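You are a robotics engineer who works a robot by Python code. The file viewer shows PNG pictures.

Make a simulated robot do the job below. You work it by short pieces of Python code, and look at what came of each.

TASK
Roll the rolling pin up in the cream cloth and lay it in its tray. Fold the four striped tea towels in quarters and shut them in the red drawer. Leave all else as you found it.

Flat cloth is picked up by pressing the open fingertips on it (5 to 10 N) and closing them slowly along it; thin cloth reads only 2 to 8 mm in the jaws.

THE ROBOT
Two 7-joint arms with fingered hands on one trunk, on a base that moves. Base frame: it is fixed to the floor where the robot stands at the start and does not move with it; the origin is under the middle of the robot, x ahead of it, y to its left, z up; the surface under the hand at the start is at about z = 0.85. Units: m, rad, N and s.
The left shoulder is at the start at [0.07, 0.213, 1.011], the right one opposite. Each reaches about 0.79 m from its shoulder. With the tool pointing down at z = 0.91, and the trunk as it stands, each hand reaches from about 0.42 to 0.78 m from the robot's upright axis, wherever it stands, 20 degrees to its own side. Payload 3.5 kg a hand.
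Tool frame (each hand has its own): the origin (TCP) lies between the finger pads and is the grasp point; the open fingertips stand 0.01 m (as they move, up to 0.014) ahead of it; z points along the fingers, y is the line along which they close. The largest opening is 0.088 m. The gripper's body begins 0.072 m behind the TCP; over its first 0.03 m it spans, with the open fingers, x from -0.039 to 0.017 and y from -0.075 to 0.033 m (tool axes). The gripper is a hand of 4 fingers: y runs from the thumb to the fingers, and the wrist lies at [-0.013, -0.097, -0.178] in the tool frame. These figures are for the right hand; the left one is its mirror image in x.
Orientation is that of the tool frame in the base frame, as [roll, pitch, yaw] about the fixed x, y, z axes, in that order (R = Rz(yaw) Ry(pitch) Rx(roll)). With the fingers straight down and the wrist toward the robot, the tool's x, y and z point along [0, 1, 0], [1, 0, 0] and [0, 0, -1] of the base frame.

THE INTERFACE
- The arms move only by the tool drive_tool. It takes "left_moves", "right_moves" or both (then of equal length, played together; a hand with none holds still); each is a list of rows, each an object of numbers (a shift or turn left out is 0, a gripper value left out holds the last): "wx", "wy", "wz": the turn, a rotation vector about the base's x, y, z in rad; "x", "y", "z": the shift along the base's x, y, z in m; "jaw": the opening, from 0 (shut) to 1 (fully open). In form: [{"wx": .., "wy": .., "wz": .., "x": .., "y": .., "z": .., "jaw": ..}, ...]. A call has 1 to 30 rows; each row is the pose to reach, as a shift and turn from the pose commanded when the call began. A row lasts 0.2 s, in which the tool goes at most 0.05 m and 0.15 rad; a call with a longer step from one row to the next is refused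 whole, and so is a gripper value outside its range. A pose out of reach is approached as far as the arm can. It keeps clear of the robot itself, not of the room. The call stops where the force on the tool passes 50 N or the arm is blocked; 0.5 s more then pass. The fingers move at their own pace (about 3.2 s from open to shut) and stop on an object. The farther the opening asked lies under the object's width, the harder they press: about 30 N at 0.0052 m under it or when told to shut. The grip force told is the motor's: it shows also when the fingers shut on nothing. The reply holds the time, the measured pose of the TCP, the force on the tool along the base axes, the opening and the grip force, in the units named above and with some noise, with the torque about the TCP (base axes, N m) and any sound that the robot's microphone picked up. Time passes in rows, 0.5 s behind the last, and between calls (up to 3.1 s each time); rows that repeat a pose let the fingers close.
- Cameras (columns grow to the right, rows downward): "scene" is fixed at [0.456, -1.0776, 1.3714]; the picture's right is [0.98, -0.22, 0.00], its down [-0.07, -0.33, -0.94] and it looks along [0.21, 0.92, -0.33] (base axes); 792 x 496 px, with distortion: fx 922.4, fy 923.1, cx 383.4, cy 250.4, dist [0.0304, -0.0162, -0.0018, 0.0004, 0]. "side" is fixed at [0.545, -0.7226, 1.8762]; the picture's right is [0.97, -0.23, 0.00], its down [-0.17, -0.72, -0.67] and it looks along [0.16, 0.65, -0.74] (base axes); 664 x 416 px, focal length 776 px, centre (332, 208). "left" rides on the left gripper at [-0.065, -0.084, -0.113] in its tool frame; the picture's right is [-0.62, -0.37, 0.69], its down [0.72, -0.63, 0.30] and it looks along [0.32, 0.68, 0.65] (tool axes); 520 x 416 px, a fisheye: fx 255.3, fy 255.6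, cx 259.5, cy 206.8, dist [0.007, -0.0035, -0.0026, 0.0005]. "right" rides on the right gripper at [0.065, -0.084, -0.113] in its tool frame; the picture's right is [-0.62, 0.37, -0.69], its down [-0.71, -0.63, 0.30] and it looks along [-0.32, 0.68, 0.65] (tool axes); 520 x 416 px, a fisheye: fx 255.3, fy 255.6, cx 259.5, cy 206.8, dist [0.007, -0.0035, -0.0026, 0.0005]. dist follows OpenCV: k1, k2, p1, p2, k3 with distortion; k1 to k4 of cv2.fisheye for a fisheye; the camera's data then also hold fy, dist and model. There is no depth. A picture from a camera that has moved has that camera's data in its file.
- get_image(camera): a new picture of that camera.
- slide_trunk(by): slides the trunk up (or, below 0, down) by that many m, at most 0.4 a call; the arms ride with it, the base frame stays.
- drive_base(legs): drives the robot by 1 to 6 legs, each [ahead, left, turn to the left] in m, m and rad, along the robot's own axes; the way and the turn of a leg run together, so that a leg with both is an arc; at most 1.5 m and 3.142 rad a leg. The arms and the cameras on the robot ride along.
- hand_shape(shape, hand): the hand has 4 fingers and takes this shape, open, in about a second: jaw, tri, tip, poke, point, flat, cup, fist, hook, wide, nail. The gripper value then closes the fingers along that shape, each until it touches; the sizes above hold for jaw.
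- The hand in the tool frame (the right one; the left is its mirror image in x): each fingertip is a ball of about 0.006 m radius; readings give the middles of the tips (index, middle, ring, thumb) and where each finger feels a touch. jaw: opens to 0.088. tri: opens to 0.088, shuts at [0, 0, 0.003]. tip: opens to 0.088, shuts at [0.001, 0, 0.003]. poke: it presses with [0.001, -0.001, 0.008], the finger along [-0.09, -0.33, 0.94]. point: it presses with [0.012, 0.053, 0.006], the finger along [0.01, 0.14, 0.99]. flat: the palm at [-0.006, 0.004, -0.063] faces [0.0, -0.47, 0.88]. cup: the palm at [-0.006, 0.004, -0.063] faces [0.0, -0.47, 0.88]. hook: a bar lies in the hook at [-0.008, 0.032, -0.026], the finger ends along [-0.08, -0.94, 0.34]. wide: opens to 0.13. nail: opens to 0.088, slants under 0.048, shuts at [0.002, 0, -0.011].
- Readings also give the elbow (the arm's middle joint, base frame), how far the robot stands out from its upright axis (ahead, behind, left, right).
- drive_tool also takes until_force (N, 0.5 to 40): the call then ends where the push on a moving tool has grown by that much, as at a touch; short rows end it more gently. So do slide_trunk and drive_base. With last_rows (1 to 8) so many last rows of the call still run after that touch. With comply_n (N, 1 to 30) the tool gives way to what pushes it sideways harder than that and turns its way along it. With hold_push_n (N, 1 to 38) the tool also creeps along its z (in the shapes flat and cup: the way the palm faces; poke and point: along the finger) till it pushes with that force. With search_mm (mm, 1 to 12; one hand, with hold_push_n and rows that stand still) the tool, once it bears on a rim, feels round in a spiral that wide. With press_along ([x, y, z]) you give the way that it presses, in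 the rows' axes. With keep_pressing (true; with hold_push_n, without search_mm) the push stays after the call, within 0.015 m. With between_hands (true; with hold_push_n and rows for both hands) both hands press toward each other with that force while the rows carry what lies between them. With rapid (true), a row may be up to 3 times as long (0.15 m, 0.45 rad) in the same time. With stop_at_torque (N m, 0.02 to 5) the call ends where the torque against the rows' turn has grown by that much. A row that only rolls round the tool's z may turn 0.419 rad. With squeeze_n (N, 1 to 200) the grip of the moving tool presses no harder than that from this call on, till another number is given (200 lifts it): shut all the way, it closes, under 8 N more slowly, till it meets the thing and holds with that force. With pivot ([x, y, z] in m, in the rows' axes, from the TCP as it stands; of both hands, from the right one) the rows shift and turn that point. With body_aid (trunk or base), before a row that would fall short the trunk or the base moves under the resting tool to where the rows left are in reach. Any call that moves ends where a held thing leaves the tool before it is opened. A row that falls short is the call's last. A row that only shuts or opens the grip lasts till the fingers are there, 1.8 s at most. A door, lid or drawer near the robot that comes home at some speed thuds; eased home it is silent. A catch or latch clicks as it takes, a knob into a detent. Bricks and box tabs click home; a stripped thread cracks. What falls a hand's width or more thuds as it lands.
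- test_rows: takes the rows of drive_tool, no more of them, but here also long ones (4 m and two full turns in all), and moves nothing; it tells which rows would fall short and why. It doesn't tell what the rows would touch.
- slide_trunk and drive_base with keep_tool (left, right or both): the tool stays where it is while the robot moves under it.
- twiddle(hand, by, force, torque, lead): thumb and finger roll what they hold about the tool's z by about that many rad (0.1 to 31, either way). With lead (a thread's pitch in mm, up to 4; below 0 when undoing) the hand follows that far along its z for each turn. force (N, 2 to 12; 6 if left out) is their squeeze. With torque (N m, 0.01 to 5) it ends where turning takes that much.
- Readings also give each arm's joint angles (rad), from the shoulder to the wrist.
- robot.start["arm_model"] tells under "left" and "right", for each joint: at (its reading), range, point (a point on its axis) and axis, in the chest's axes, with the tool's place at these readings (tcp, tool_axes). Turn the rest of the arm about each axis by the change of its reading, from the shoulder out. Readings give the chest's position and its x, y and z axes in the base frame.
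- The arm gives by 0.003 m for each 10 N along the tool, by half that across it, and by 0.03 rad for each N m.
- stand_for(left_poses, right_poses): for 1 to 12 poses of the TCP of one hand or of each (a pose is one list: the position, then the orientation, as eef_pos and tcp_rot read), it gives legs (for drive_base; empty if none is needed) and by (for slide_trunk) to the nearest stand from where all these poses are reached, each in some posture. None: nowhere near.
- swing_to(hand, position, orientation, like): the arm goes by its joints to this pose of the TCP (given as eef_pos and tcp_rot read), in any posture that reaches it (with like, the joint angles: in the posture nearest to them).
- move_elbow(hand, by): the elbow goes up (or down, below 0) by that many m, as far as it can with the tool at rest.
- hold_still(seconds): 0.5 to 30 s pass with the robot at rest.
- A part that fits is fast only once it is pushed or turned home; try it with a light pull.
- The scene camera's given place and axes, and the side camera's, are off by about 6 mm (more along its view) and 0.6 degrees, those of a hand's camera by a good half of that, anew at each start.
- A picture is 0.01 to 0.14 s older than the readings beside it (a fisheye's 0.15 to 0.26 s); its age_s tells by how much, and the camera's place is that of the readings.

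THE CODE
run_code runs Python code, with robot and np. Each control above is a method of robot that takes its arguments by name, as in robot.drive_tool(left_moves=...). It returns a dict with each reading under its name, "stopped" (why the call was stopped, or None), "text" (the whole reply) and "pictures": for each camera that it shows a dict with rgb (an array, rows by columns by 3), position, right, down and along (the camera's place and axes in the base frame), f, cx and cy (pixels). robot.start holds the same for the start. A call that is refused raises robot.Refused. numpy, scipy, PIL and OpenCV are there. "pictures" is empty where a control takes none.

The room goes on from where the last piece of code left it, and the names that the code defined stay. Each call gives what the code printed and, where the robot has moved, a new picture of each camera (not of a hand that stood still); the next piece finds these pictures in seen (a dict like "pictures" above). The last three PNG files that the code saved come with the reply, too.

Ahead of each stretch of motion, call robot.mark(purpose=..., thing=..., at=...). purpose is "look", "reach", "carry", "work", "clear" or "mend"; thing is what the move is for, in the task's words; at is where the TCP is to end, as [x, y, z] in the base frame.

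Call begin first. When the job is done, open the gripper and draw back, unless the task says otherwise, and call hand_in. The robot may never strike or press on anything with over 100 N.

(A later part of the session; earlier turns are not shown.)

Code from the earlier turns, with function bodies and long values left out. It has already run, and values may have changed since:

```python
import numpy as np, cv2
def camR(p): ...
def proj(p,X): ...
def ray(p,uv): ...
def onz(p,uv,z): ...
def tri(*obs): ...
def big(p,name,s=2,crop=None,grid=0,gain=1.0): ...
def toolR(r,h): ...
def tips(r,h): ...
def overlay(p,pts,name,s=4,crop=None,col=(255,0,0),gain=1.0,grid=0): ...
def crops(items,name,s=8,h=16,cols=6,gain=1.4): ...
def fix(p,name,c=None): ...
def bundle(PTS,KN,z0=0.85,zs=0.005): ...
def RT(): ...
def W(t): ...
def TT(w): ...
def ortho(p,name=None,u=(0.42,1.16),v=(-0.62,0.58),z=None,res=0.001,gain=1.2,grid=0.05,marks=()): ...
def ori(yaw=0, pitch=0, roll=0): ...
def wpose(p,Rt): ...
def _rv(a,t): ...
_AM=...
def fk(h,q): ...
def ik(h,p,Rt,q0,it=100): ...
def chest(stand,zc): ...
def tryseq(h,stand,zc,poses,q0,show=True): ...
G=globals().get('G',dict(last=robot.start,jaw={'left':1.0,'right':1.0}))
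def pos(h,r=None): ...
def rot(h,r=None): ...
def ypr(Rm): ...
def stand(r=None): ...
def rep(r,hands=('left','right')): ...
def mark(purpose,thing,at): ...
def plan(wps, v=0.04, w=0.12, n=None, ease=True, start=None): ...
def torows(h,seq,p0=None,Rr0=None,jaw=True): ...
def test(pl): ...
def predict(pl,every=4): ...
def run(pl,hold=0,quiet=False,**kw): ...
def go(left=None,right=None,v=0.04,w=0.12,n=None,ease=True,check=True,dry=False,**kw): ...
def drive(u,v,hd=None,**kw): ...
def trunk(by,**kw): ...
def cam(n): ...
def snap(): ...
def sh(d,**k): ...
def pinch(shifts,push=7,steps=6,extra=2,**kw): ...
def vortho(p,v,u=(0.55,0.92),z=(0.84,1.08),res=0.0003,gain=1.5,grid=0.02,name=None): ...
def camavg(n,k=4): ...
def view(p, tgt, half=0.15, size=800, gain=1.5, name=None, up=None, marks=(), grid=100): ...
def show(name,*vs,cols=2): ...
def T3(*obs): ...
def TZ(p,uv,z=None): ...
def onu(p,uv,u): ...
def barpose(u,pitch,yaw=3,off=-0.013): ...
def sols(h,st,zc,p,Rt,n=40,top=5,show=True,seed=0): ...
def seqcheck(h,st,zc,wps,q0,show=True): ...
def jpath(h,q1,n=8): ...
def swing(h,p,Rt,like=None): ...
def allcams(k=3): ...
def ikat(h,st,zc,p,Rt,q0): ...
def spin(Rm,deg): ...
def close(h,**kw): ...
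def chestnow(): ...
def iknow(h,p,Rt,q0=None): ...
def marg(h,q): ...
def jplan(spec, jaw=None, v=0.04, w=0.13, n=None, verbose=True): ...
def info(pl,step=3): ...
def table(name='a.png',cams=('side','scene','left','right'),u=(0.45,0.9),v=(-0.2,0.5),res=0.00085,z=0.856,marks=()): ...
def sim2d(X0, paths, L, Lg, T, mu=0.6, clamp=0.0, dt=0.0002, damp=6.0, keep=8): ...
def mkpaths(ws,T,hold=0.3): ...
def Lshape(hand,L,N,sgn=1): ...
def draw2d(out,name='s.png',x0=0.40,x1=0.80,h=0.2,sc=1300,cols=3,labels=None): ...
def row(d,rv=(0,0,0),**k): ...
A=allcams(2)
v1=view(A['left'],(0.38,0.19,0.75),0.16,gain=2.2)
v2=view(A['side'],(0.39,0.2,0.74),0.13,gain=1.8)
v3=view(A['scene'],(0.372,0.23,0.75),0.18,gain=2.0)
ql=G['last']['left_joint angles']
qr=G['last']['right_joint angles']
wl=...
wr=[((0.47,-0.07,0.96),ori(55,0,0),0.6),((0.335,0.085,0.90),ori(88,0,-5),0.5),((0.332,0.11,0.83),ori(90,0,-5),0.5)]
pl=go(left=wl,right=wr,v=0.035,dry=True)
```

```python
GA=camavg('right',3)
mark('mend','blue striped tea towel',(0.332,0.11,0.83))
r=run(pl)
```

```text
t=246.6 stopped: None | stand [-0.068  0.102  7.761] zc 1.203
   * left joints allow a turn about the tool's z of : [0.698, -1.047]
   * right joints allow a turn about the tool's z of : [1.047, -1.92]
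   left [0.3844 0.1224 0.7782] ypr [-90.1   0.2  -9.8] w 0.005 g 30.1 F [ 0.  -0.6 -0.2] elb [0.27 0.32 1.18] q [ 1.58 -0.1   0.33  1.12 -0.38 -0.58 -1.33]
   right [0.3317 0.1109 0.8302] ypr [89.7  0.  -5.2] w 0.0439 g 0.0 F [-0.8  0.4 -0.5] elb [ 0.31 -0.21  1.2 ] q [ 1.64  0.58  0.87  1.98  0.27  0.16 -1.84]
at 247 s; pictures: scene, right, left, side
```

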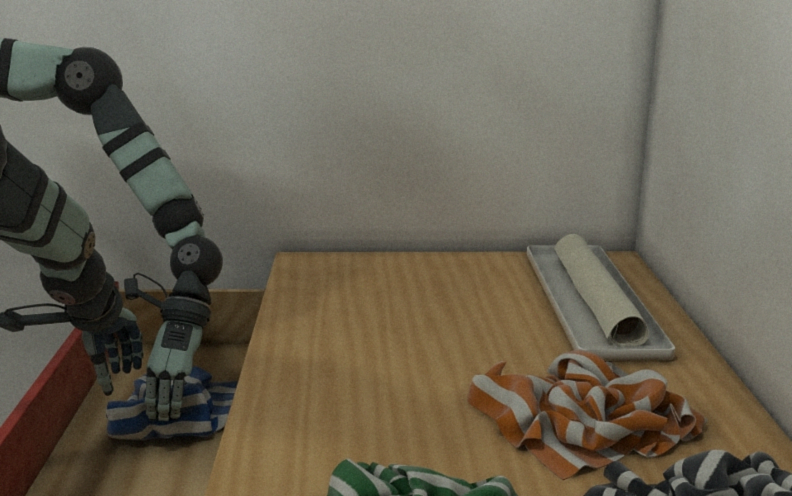

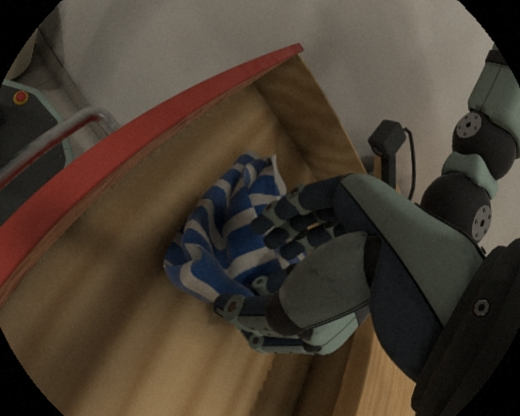

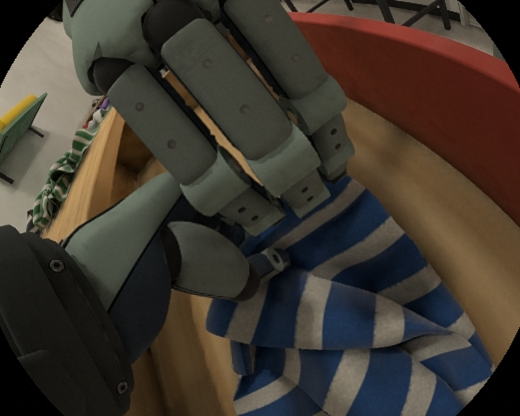

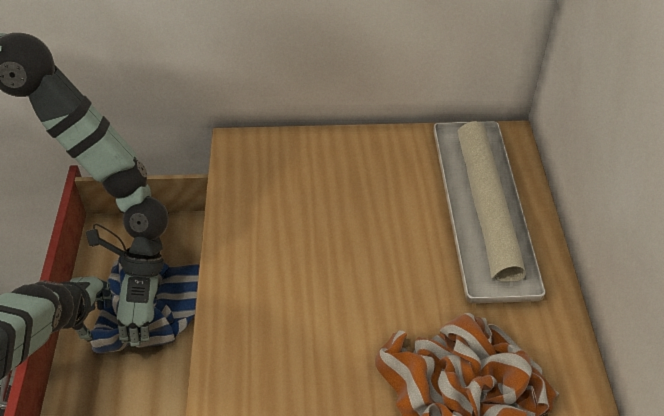

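```python
A=allcams(2)
tr=TT(tips(G['last'],'right')); tg=[(0.336,0.11,0.772)]
v1=view(A['left'],(0.35,0.12,0.78),0.09,gain=2.2,marks=tg); v2=view(A['right'],(0.36,0.12,0.78),0.10,gain=2.2,marks=tg); v3=view(A['scene'],(0.36,0.12,0.83),0.12,gain=2.0,marks=tg); v4=view(A['side'],(0.36,0.12,0.83),0.12,gain=2.0,marks=tg)
show('c.png',v1,v2,v3,v4)
```

```text
at 247 s; pictures: c.png
```

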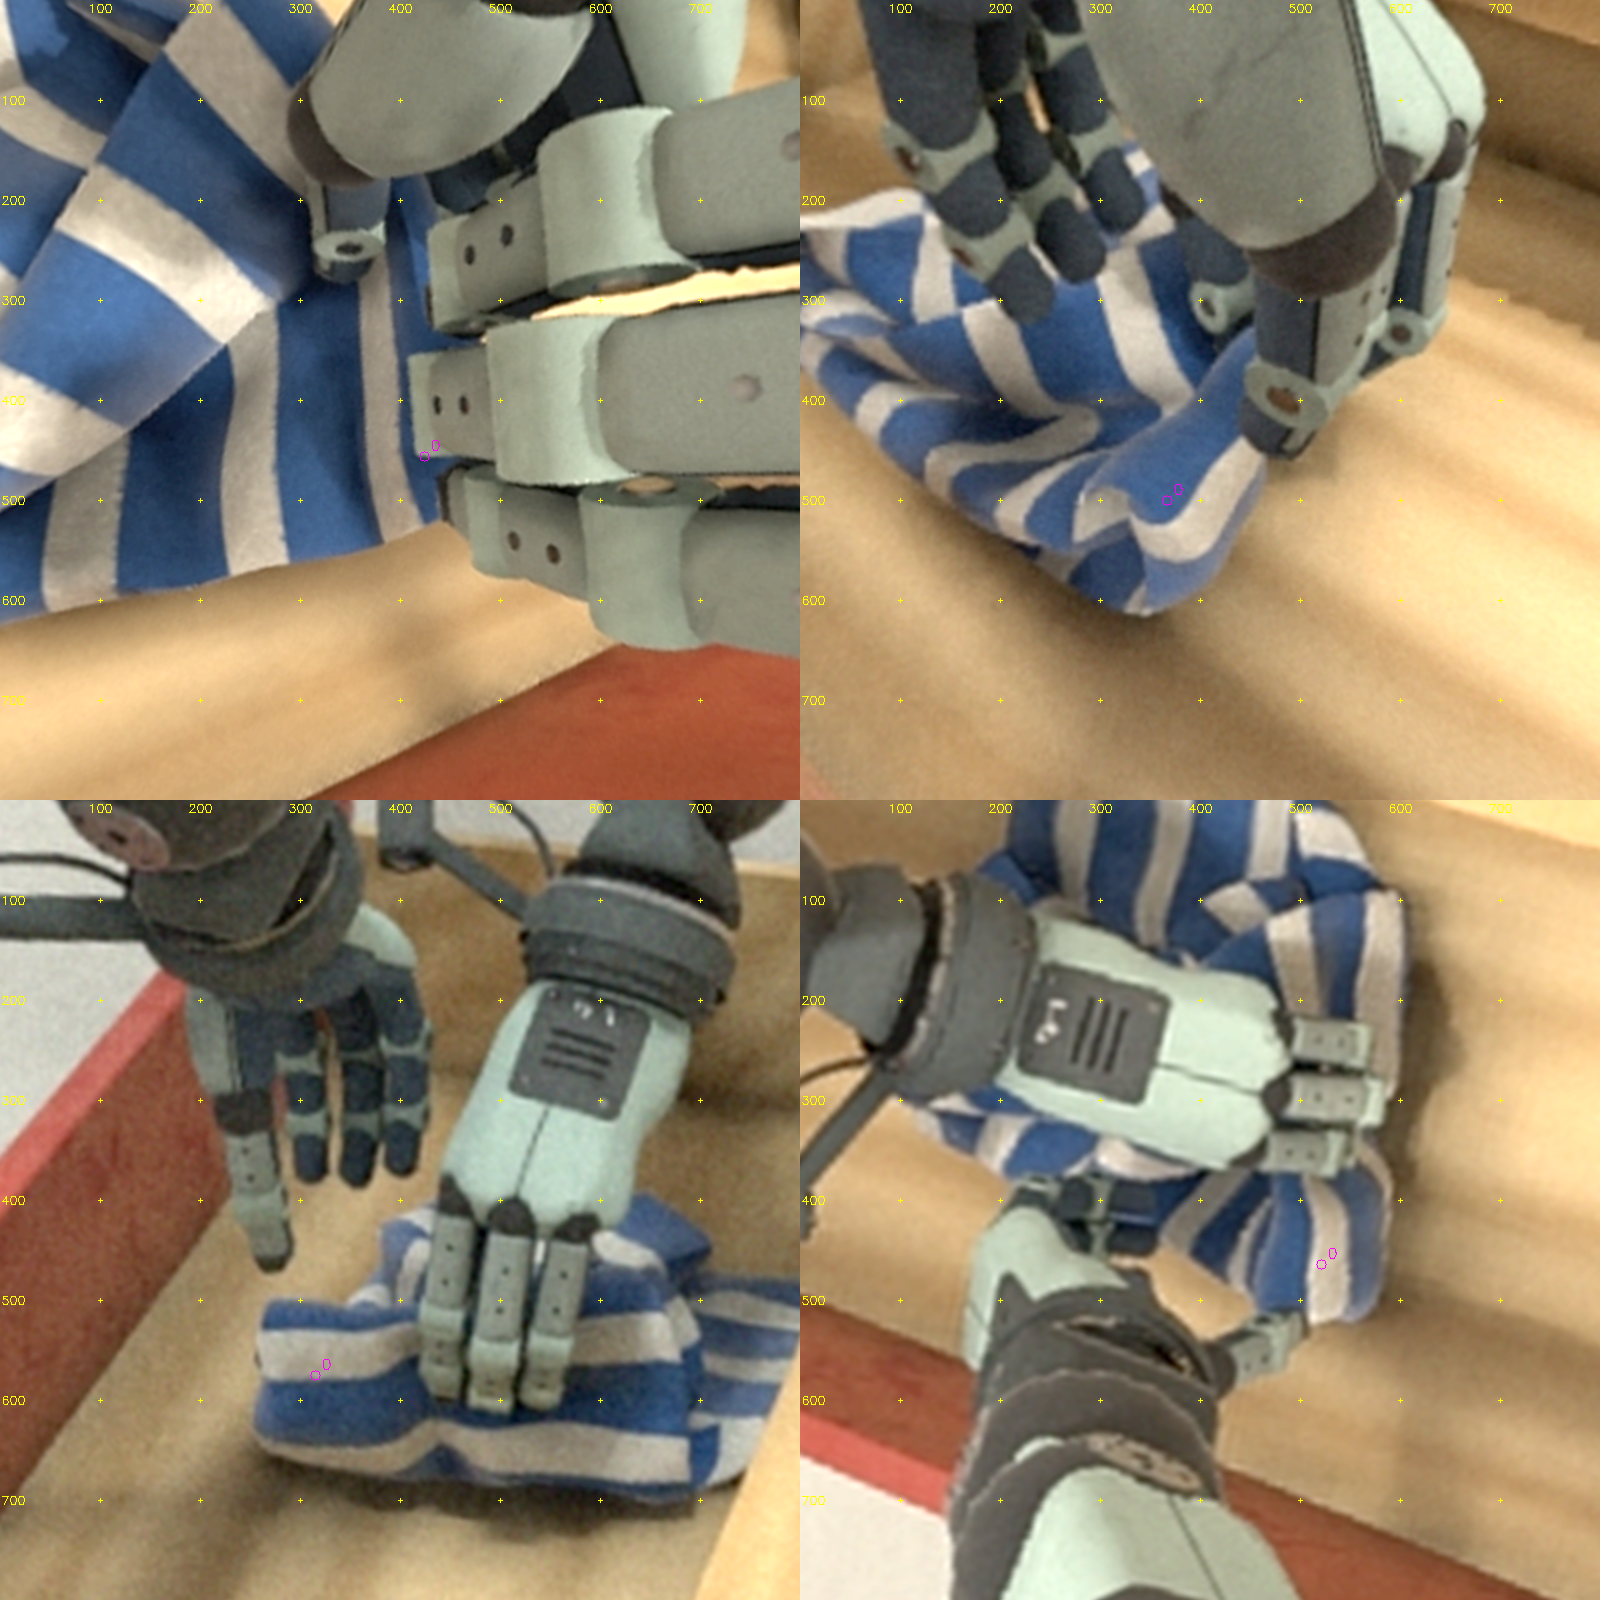

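```python
mark('mend','blue striped tea towel',(0.335,0.115,0.771))
r=go(right=[((0.333,0.113,0.80),ori(90,0,-5),0.5),((0.335,0.115,0.771),ori(90,0,-5),0.46)],v=0.015,until_force=5)
if not r['stopped']: r=close('right')
```

```text
t=249.3 stopped: None | stand [-0.068  0.102  7.761] zc 1.202
   * right joints allow a turn about the tool's z of : [2.269, -1.396]
   right [0.3348 0.1149 0.7715] ypr [90.3 -0.  -5. ] w 0.0406 g 0.1 F [-1.   0.7 -0.7] elb [ 0.31 -0.19  1.16] q [ 1.48  0.52  0.85  1.82  0.18  0.14 -1.94]
t=251.9 stopped: None | stand [-0.068  0.102  7.761] zc 1.202
   * left_mean force : [-0.3, -1.24, -0.38]
   * right_mean force : [-0.65, 2.02, -0.67]
   * right joints allow a turn about the tool's z of : [2.269, -1.396]
   right [0.3346 0.1159 0.7719] ypr [90.5  0.1 -5. ] w 0.0 g 30.2 F [-0.8  3.7 -0.6] elb [ 0.31 -0.19  1.16] q [ 1.48  0.51  0.85  1.82  0.18  0.14 -1.94]
[[0.0051, 0.0023, 0.0044], [-0.0093, 0.0032, 0.0036], [-0.0238, 0.0018, 0.002], [-0.0013, -0.0096, 0.0042]]
at 252 s; pictures: scene, right, side
```

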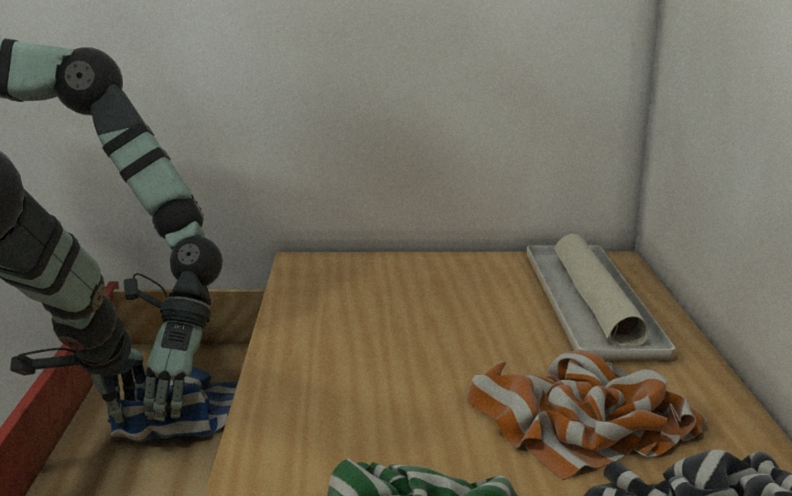

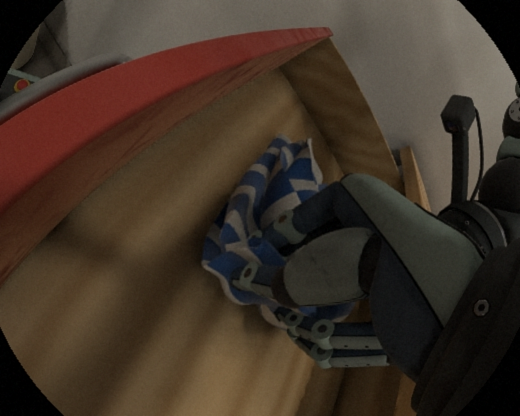

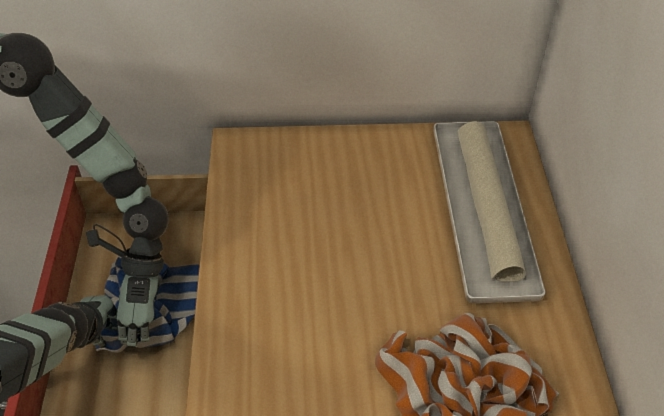

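```python
A=allcams(2)
v1=view(A['left'],(0.38,0.13,0.78),0.09,gain=2.2); v2=view(A['right'],(0.36,0.12,0.78),0.09,gain=2.2); v3=view(A['scene'],(0.39,0.12,0.79),0.10,gain=2.0); v4=view(A['side'],(0.40,0.14,0.78),0.10,gain=2.0)
show('c.png',v1,v2,v3,v4)
```

```text
at 252 s; pictures: c.png
```

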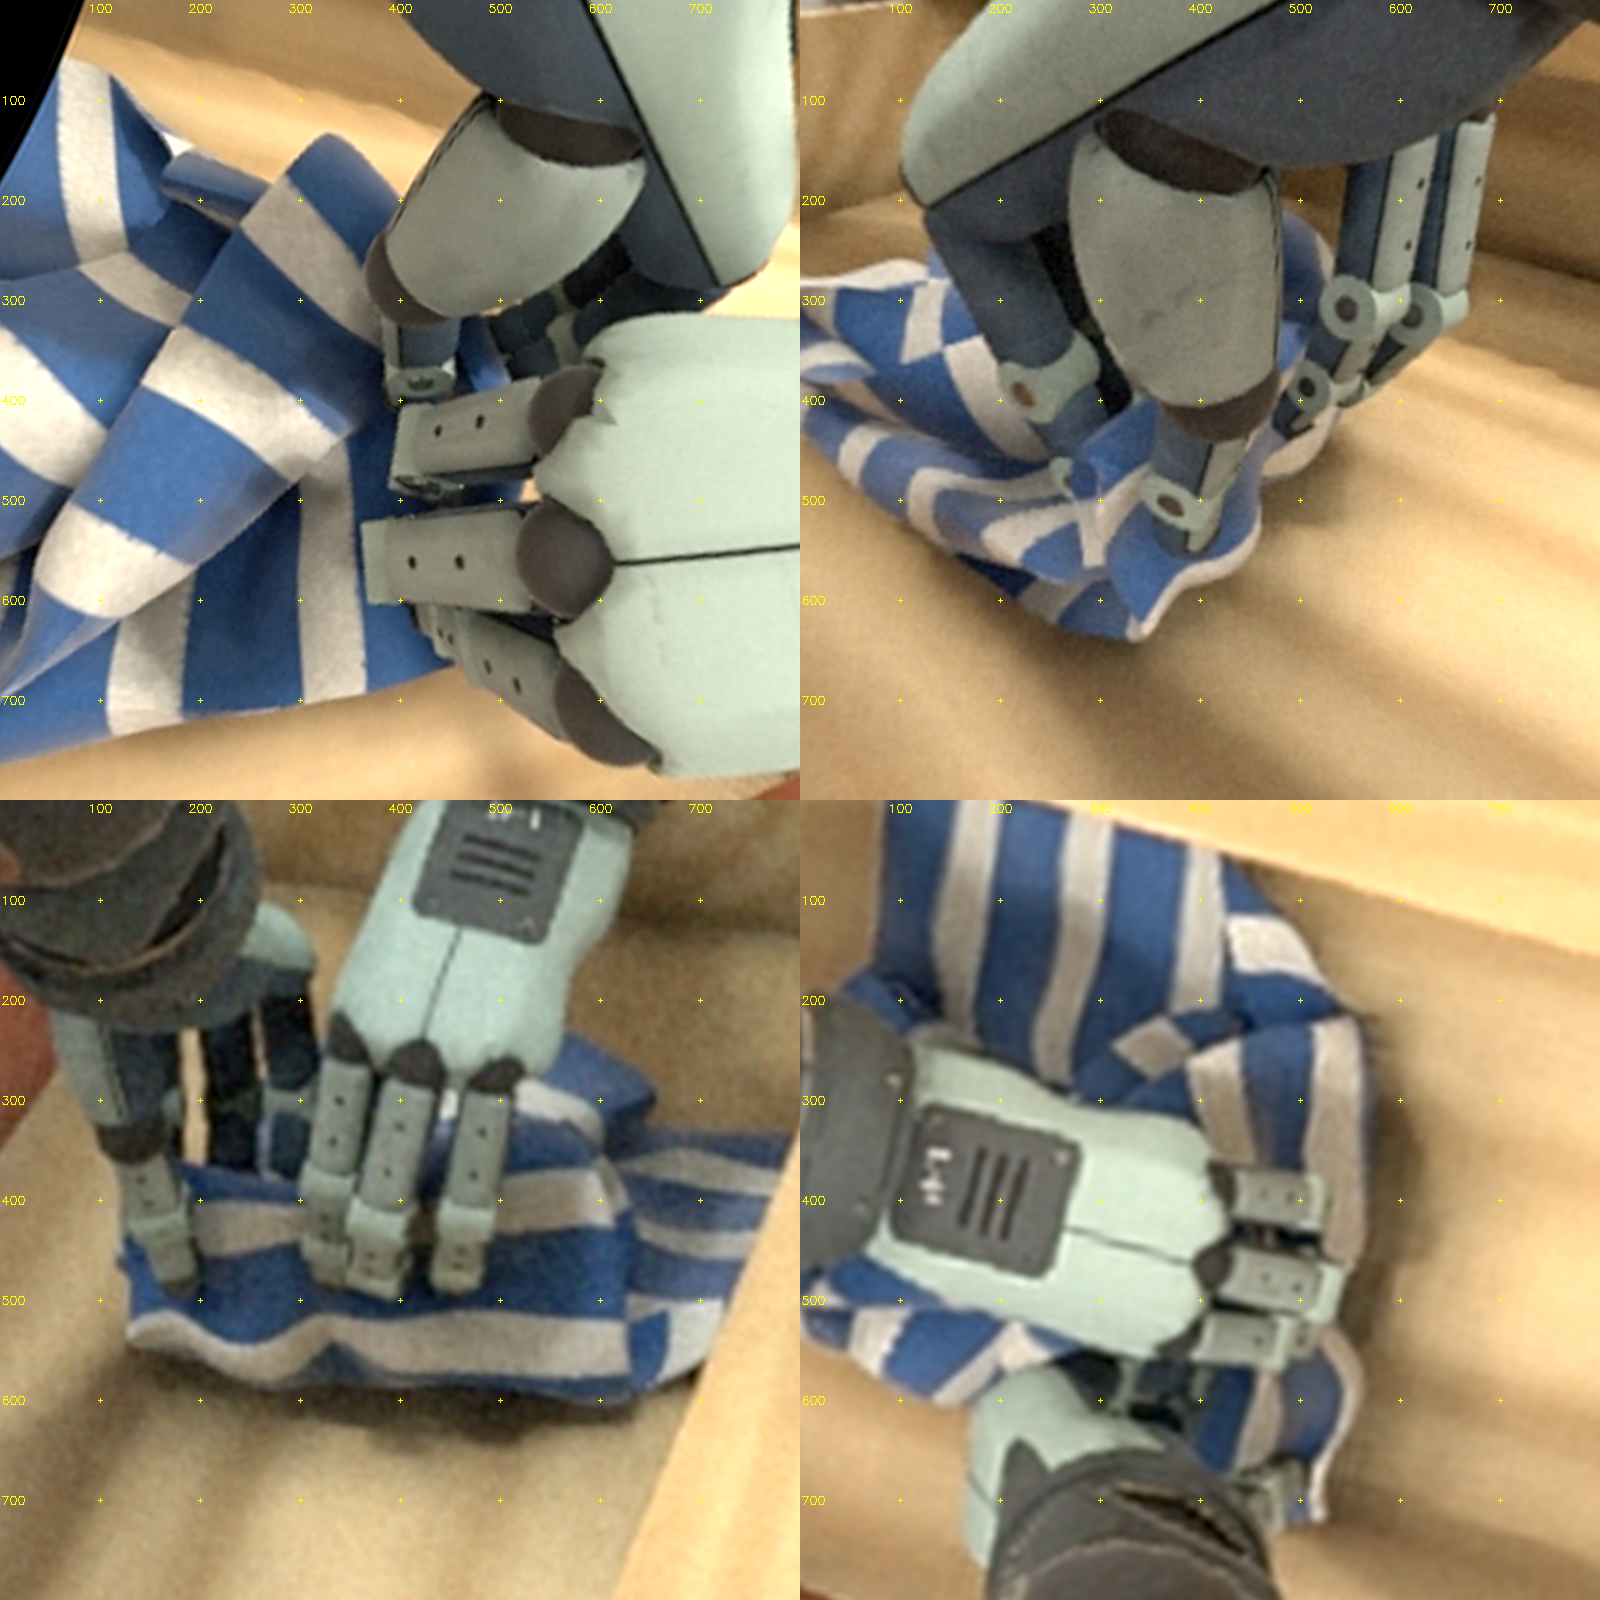

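```python
mark('mend','blue striped tea towel',(0.412,0.124,0.774))
L=[];R=[]
for s,j in ((0,0.08),(0,0.16),(0.05,0.22),(0.2,0.25),(0.42,0.25),(0.65,0.25),(0.85,0.25),(1,0.25)):
    L.append((pos('left')+s*(np.array((0.412,0.124,0.774))-pos('left')),ori(-90,0,-10+7*s),j))
    R.append((pos('right')+s*(np.array((0.314,0.116,0.774))-pos('right')),ori(90,0,-5+2*s),0.0))
r=run({'left':L,'right':R})
```

```text
t=255.4 stopped: None | stand [-0.068  0.102  7.761] zc 1.202
   * left joints allow a turn about the tool's z of : [0.524, -1.222]
   * right joints allow a turn about the tool's z of : [2.269, -1.571]
   left [0.4121 0.125  0.7745] ypr [-89.9  -0.3  -3.1] w 0.0224 g 0.2 F [-0.3 -0.3  0.3] elb [0.27 0.32 1.18] q [ 1.57 -0.12  0.31  1.09 -0.38 -0.51 -1.37]
   right [0.3145 0.1149 0.7739] ypr [89.7 -0.  -2.9] w 0.0 g 30.1 F [-0.5  1.2 -0.9] elb [ 0.31 -0.19  1.16] q [ 1.48  0.52  0.84  1.87  0.18  0.17 -1.9 ]
at 256 s; pictures: scene, right, left, side
```

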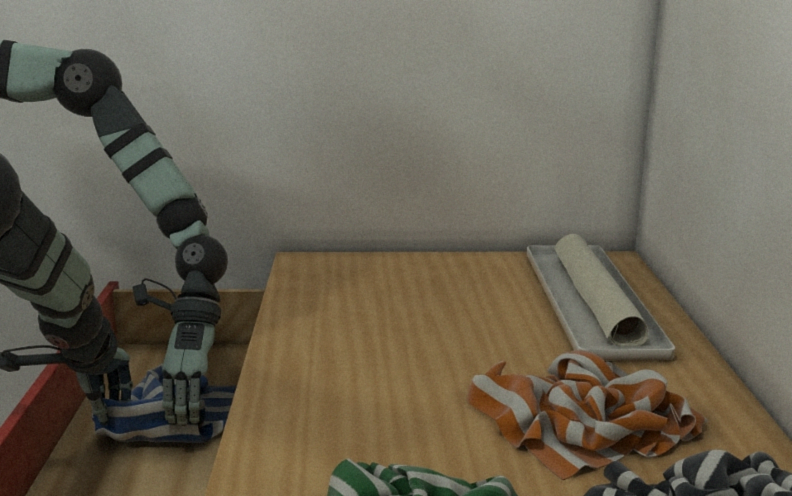

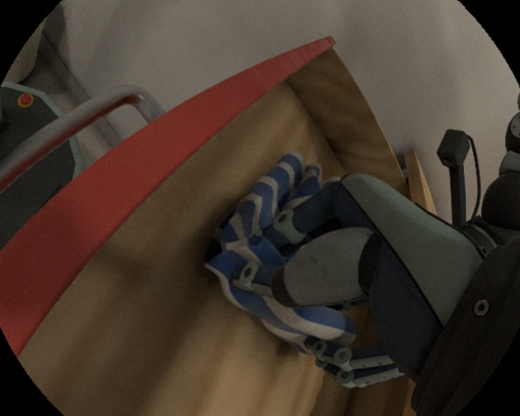

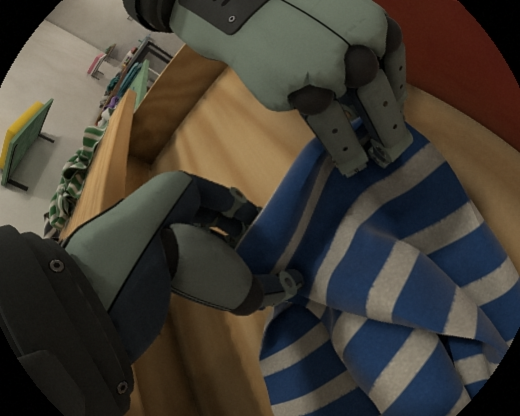

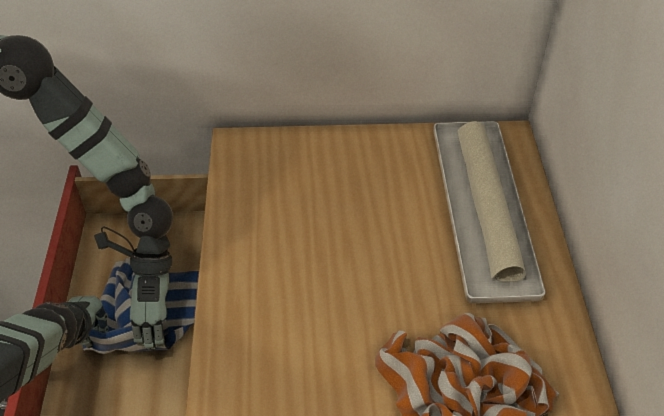

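```python
A=allcams(2)
v1=view(A['left'],(0.39,0.13,0.78),0.09,gain=2.2); v2=view(A['right'],(0.37,0.12,0.78),0.09,gain=2.2); v3=view(A['scene'],(0.39,0.12,0.79),0.10,gain=2.0); v4=view(A['side'],(0.40,0.14,0.78),0.10,gain=2.0)
show('c.png',v1,v2,v3,v4)
```

```text
at 256 s; pictures: c.png
```

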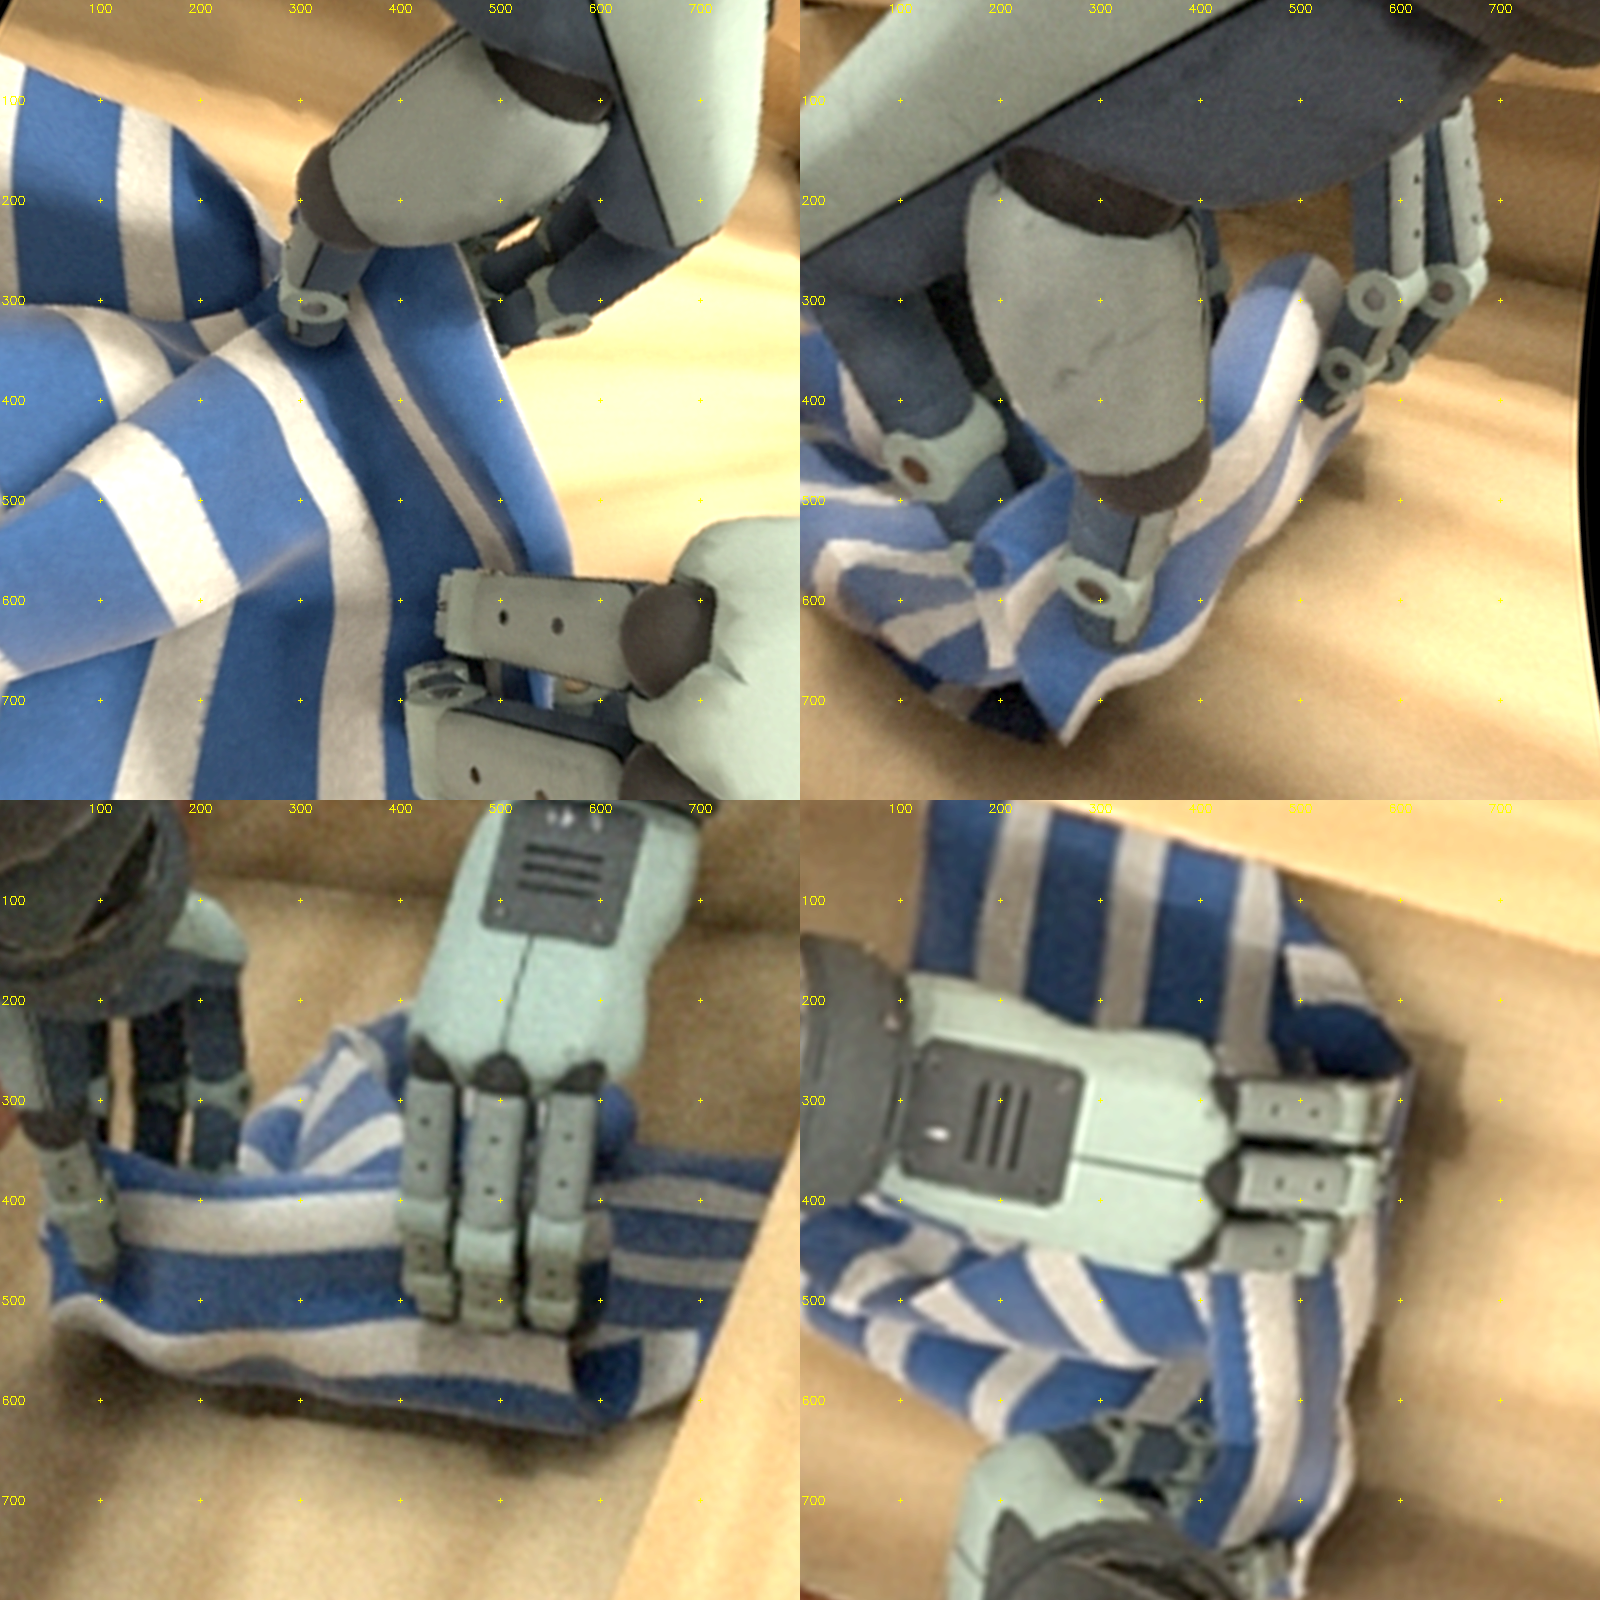

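```python
mark('mend','blue striped tea towel',(0.415,0.07,1.0))
r=close('left')
wl=[((0.412,0.13,0.85),ori(-90,0,-3),0.0),((0.412,0.11,0.95),ori(-90,0,-3),0.0),((0.414,0.07,1.0),ori(-90,0,-3),0.0)]
wr=[((0.312,0.121,0.85),ori(90,0,-3),0.0),((0.311,0.102,0.95),ori(90,0,-3),0.0),((0.313,0.063,1.0),ori(90,0,-3),0.0)]
r=go(left=wl,right=wr,v=0.025)
```

```text
t=257.5 stopped: None | stand [-0.068  0.102  7.761] zc 1.202
   * left_mean force : [-0.59, -0.59, 0.38]
   * right_mean force : [0.17, 1.29, -0.88]
   * left joints allow a turn about the tool's z of : [0.524, -1.222]
   left [0.412  0.1246 0.7745] ypr [-89.9  -0.3  -3.1] w 0.0 g 30.3 F [-0.8 -0.9  0.4] elb [0.27 0.32 1.17] q [ 1.57 -0.12  0.31  1.09 -0.38 -0.51 -1.37]
[[-0.0061, 0.0062, 0.0036], [0.0113, 0.0038, 0.0046], [0.0241, 0.0001, 0.0006], [-0.0008, -0.0093, 0.0043]]
t=260.6 stopped: None | stand [-0.068  0.102  7.761] zc 1.202
   * left joints allow a turn about the tool's z of : [1.047, -1.222]
   * right joints allow a turn about the tool's z of : [0.698, -1.571]
   left [0.4134 0.0697 1.0002] ypr [-90.1  -0.1  -3.1] w 0.0 g 29.9 F [-2.5 -1.2 -0.2] elb [0.23 0.31 1.34] q [ 2.15 -0.12  0.49  1.4  -0.37 -0.65 -1.08]
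   right [0.3129 0.0623 1.0001] ypr [90.4  0.1 -3. ] w 0.0 g 29.6 F [ 1.6  1.9 -0.8] elb [ 0.24 -0.28  1.3 ] q [ 2.15  0.86  0.98  2.3   0.57 -0.15 -1.56]
at 261 s; pictures: scene, right, left, side
```

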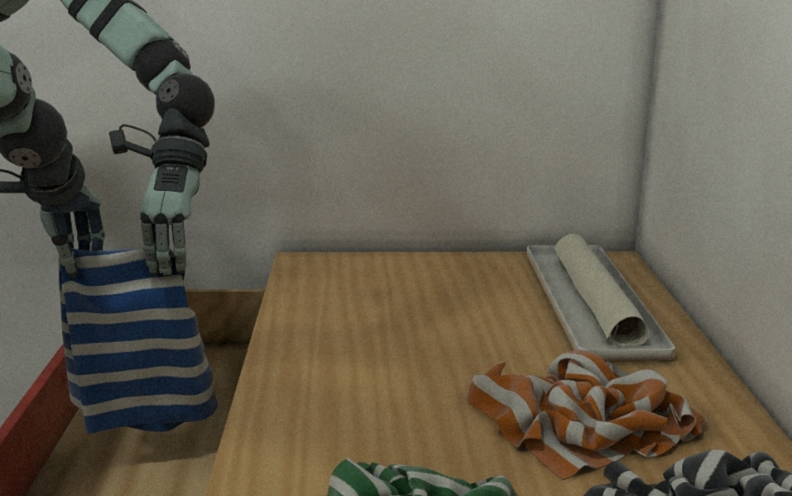

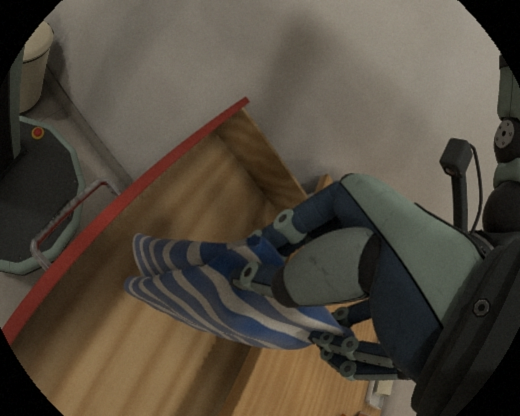

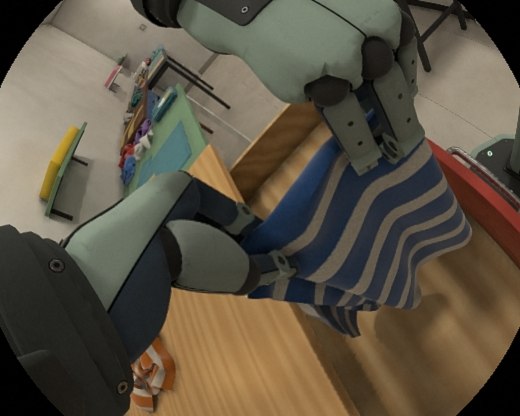

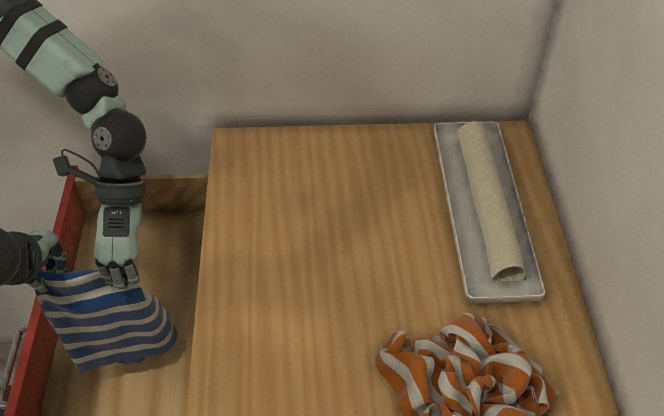

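```python
A=allcams(2)
t_=(0.365,0.07,0.89)
v1=view(A['left'],t_,0.13,gain=2.2); v2=view(A['right'],t_,0.13,gain=2.2); v3=view(A['scene'],t_,0.15,gain=2.0); v4=view(A['side'],t_,0.15,gain=2.0)
show('c.png',v1,v2,v3,v4)
```

```text
at 264 s; pictures: c.png
```

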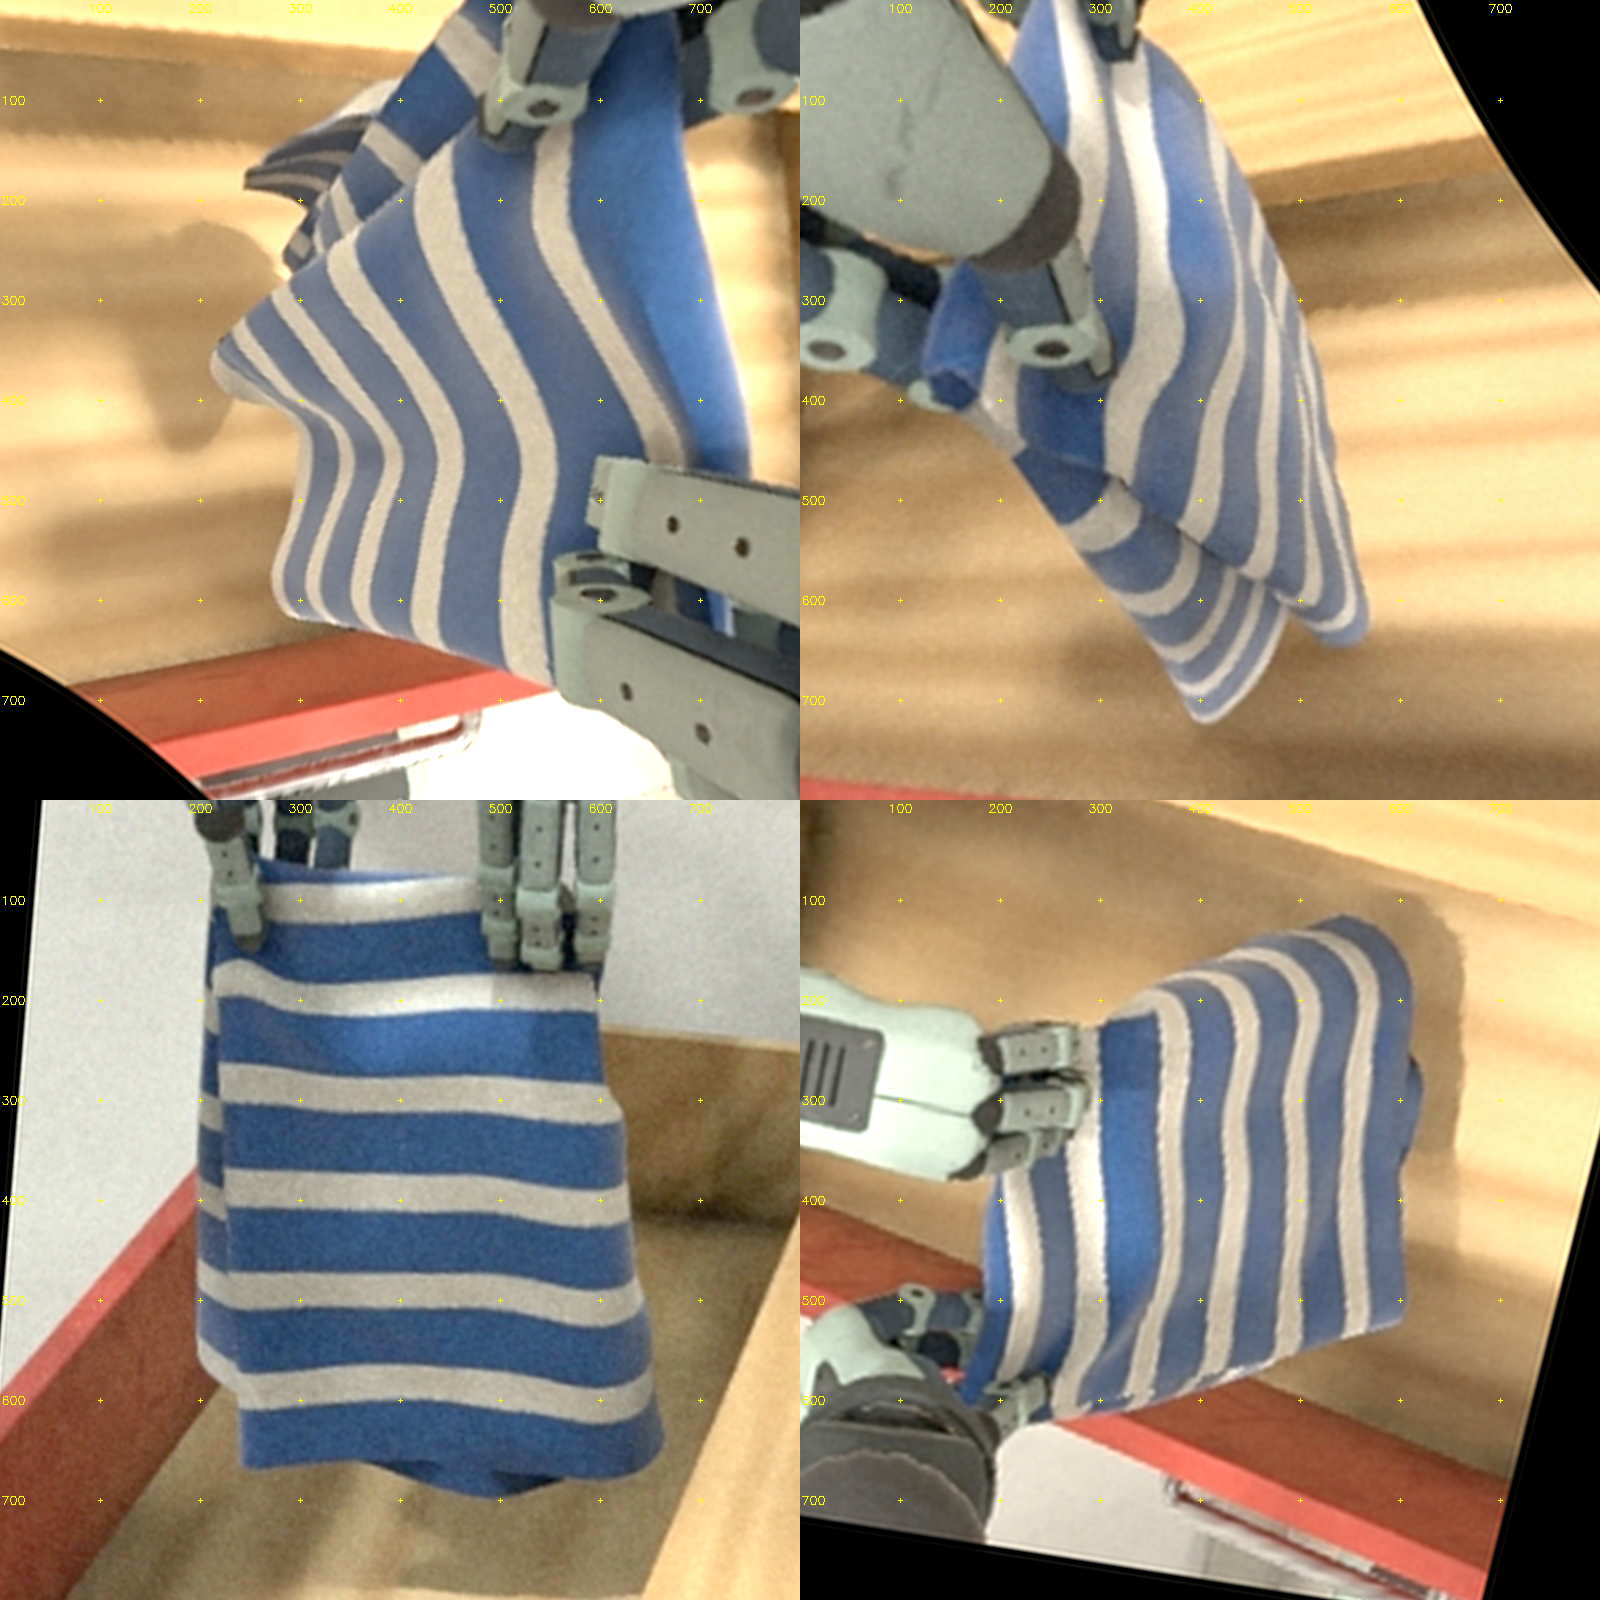

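```python
print('blue near',T3((v3,(243,668)),(v4,(605,522)),(v2,(560,635))))
print('white near',T3((v3,(200,565)),(v2,(408,720)),(v1,(278,608))))
print('blue far',T3((v3,(662,645)),(v4,(560,118))))
print('inner',T3((v3,(505,695)),(v4,(622,285))))
for uv in ((248,180),(290,262),(213,365),(300,420),(275,605)): print(uv,TZ(v1,uv,0.79))
big(A['left'],'b.png',5,crop=(230,190,480,370),gain=2.0)
big(A['right'],'a.png',5,crop=(110,200,370,370),gain=2.0)
```

```text
blue near (array([0.3138, 0.0335, 0.7866]), [0.0006, 0.0011, 0.0012])
white near (array([0.2792, 0.0956, 0.7921]), [0.0056, 0.004, 0.0059])
blue far (array([0.4656, 0.086 , 0.792 ]), [0.0002, 0.0002])
inner (array([0.4099, 0.0491, 0.7822]), [0.0027, 0.0027])
(248, 180) [0.4723 0.0951 0.79  ]
(290, 262) [0.435  0.0797 0.79  ]
(213, 365) [0.3907 0.1176 0.79  ]
(300, 420) [0.3636 0.082  0.79  ]
(275, 605) [0.2847 0.1007 0.79  ]
at 264 s; pictures: b.png, a.png
```

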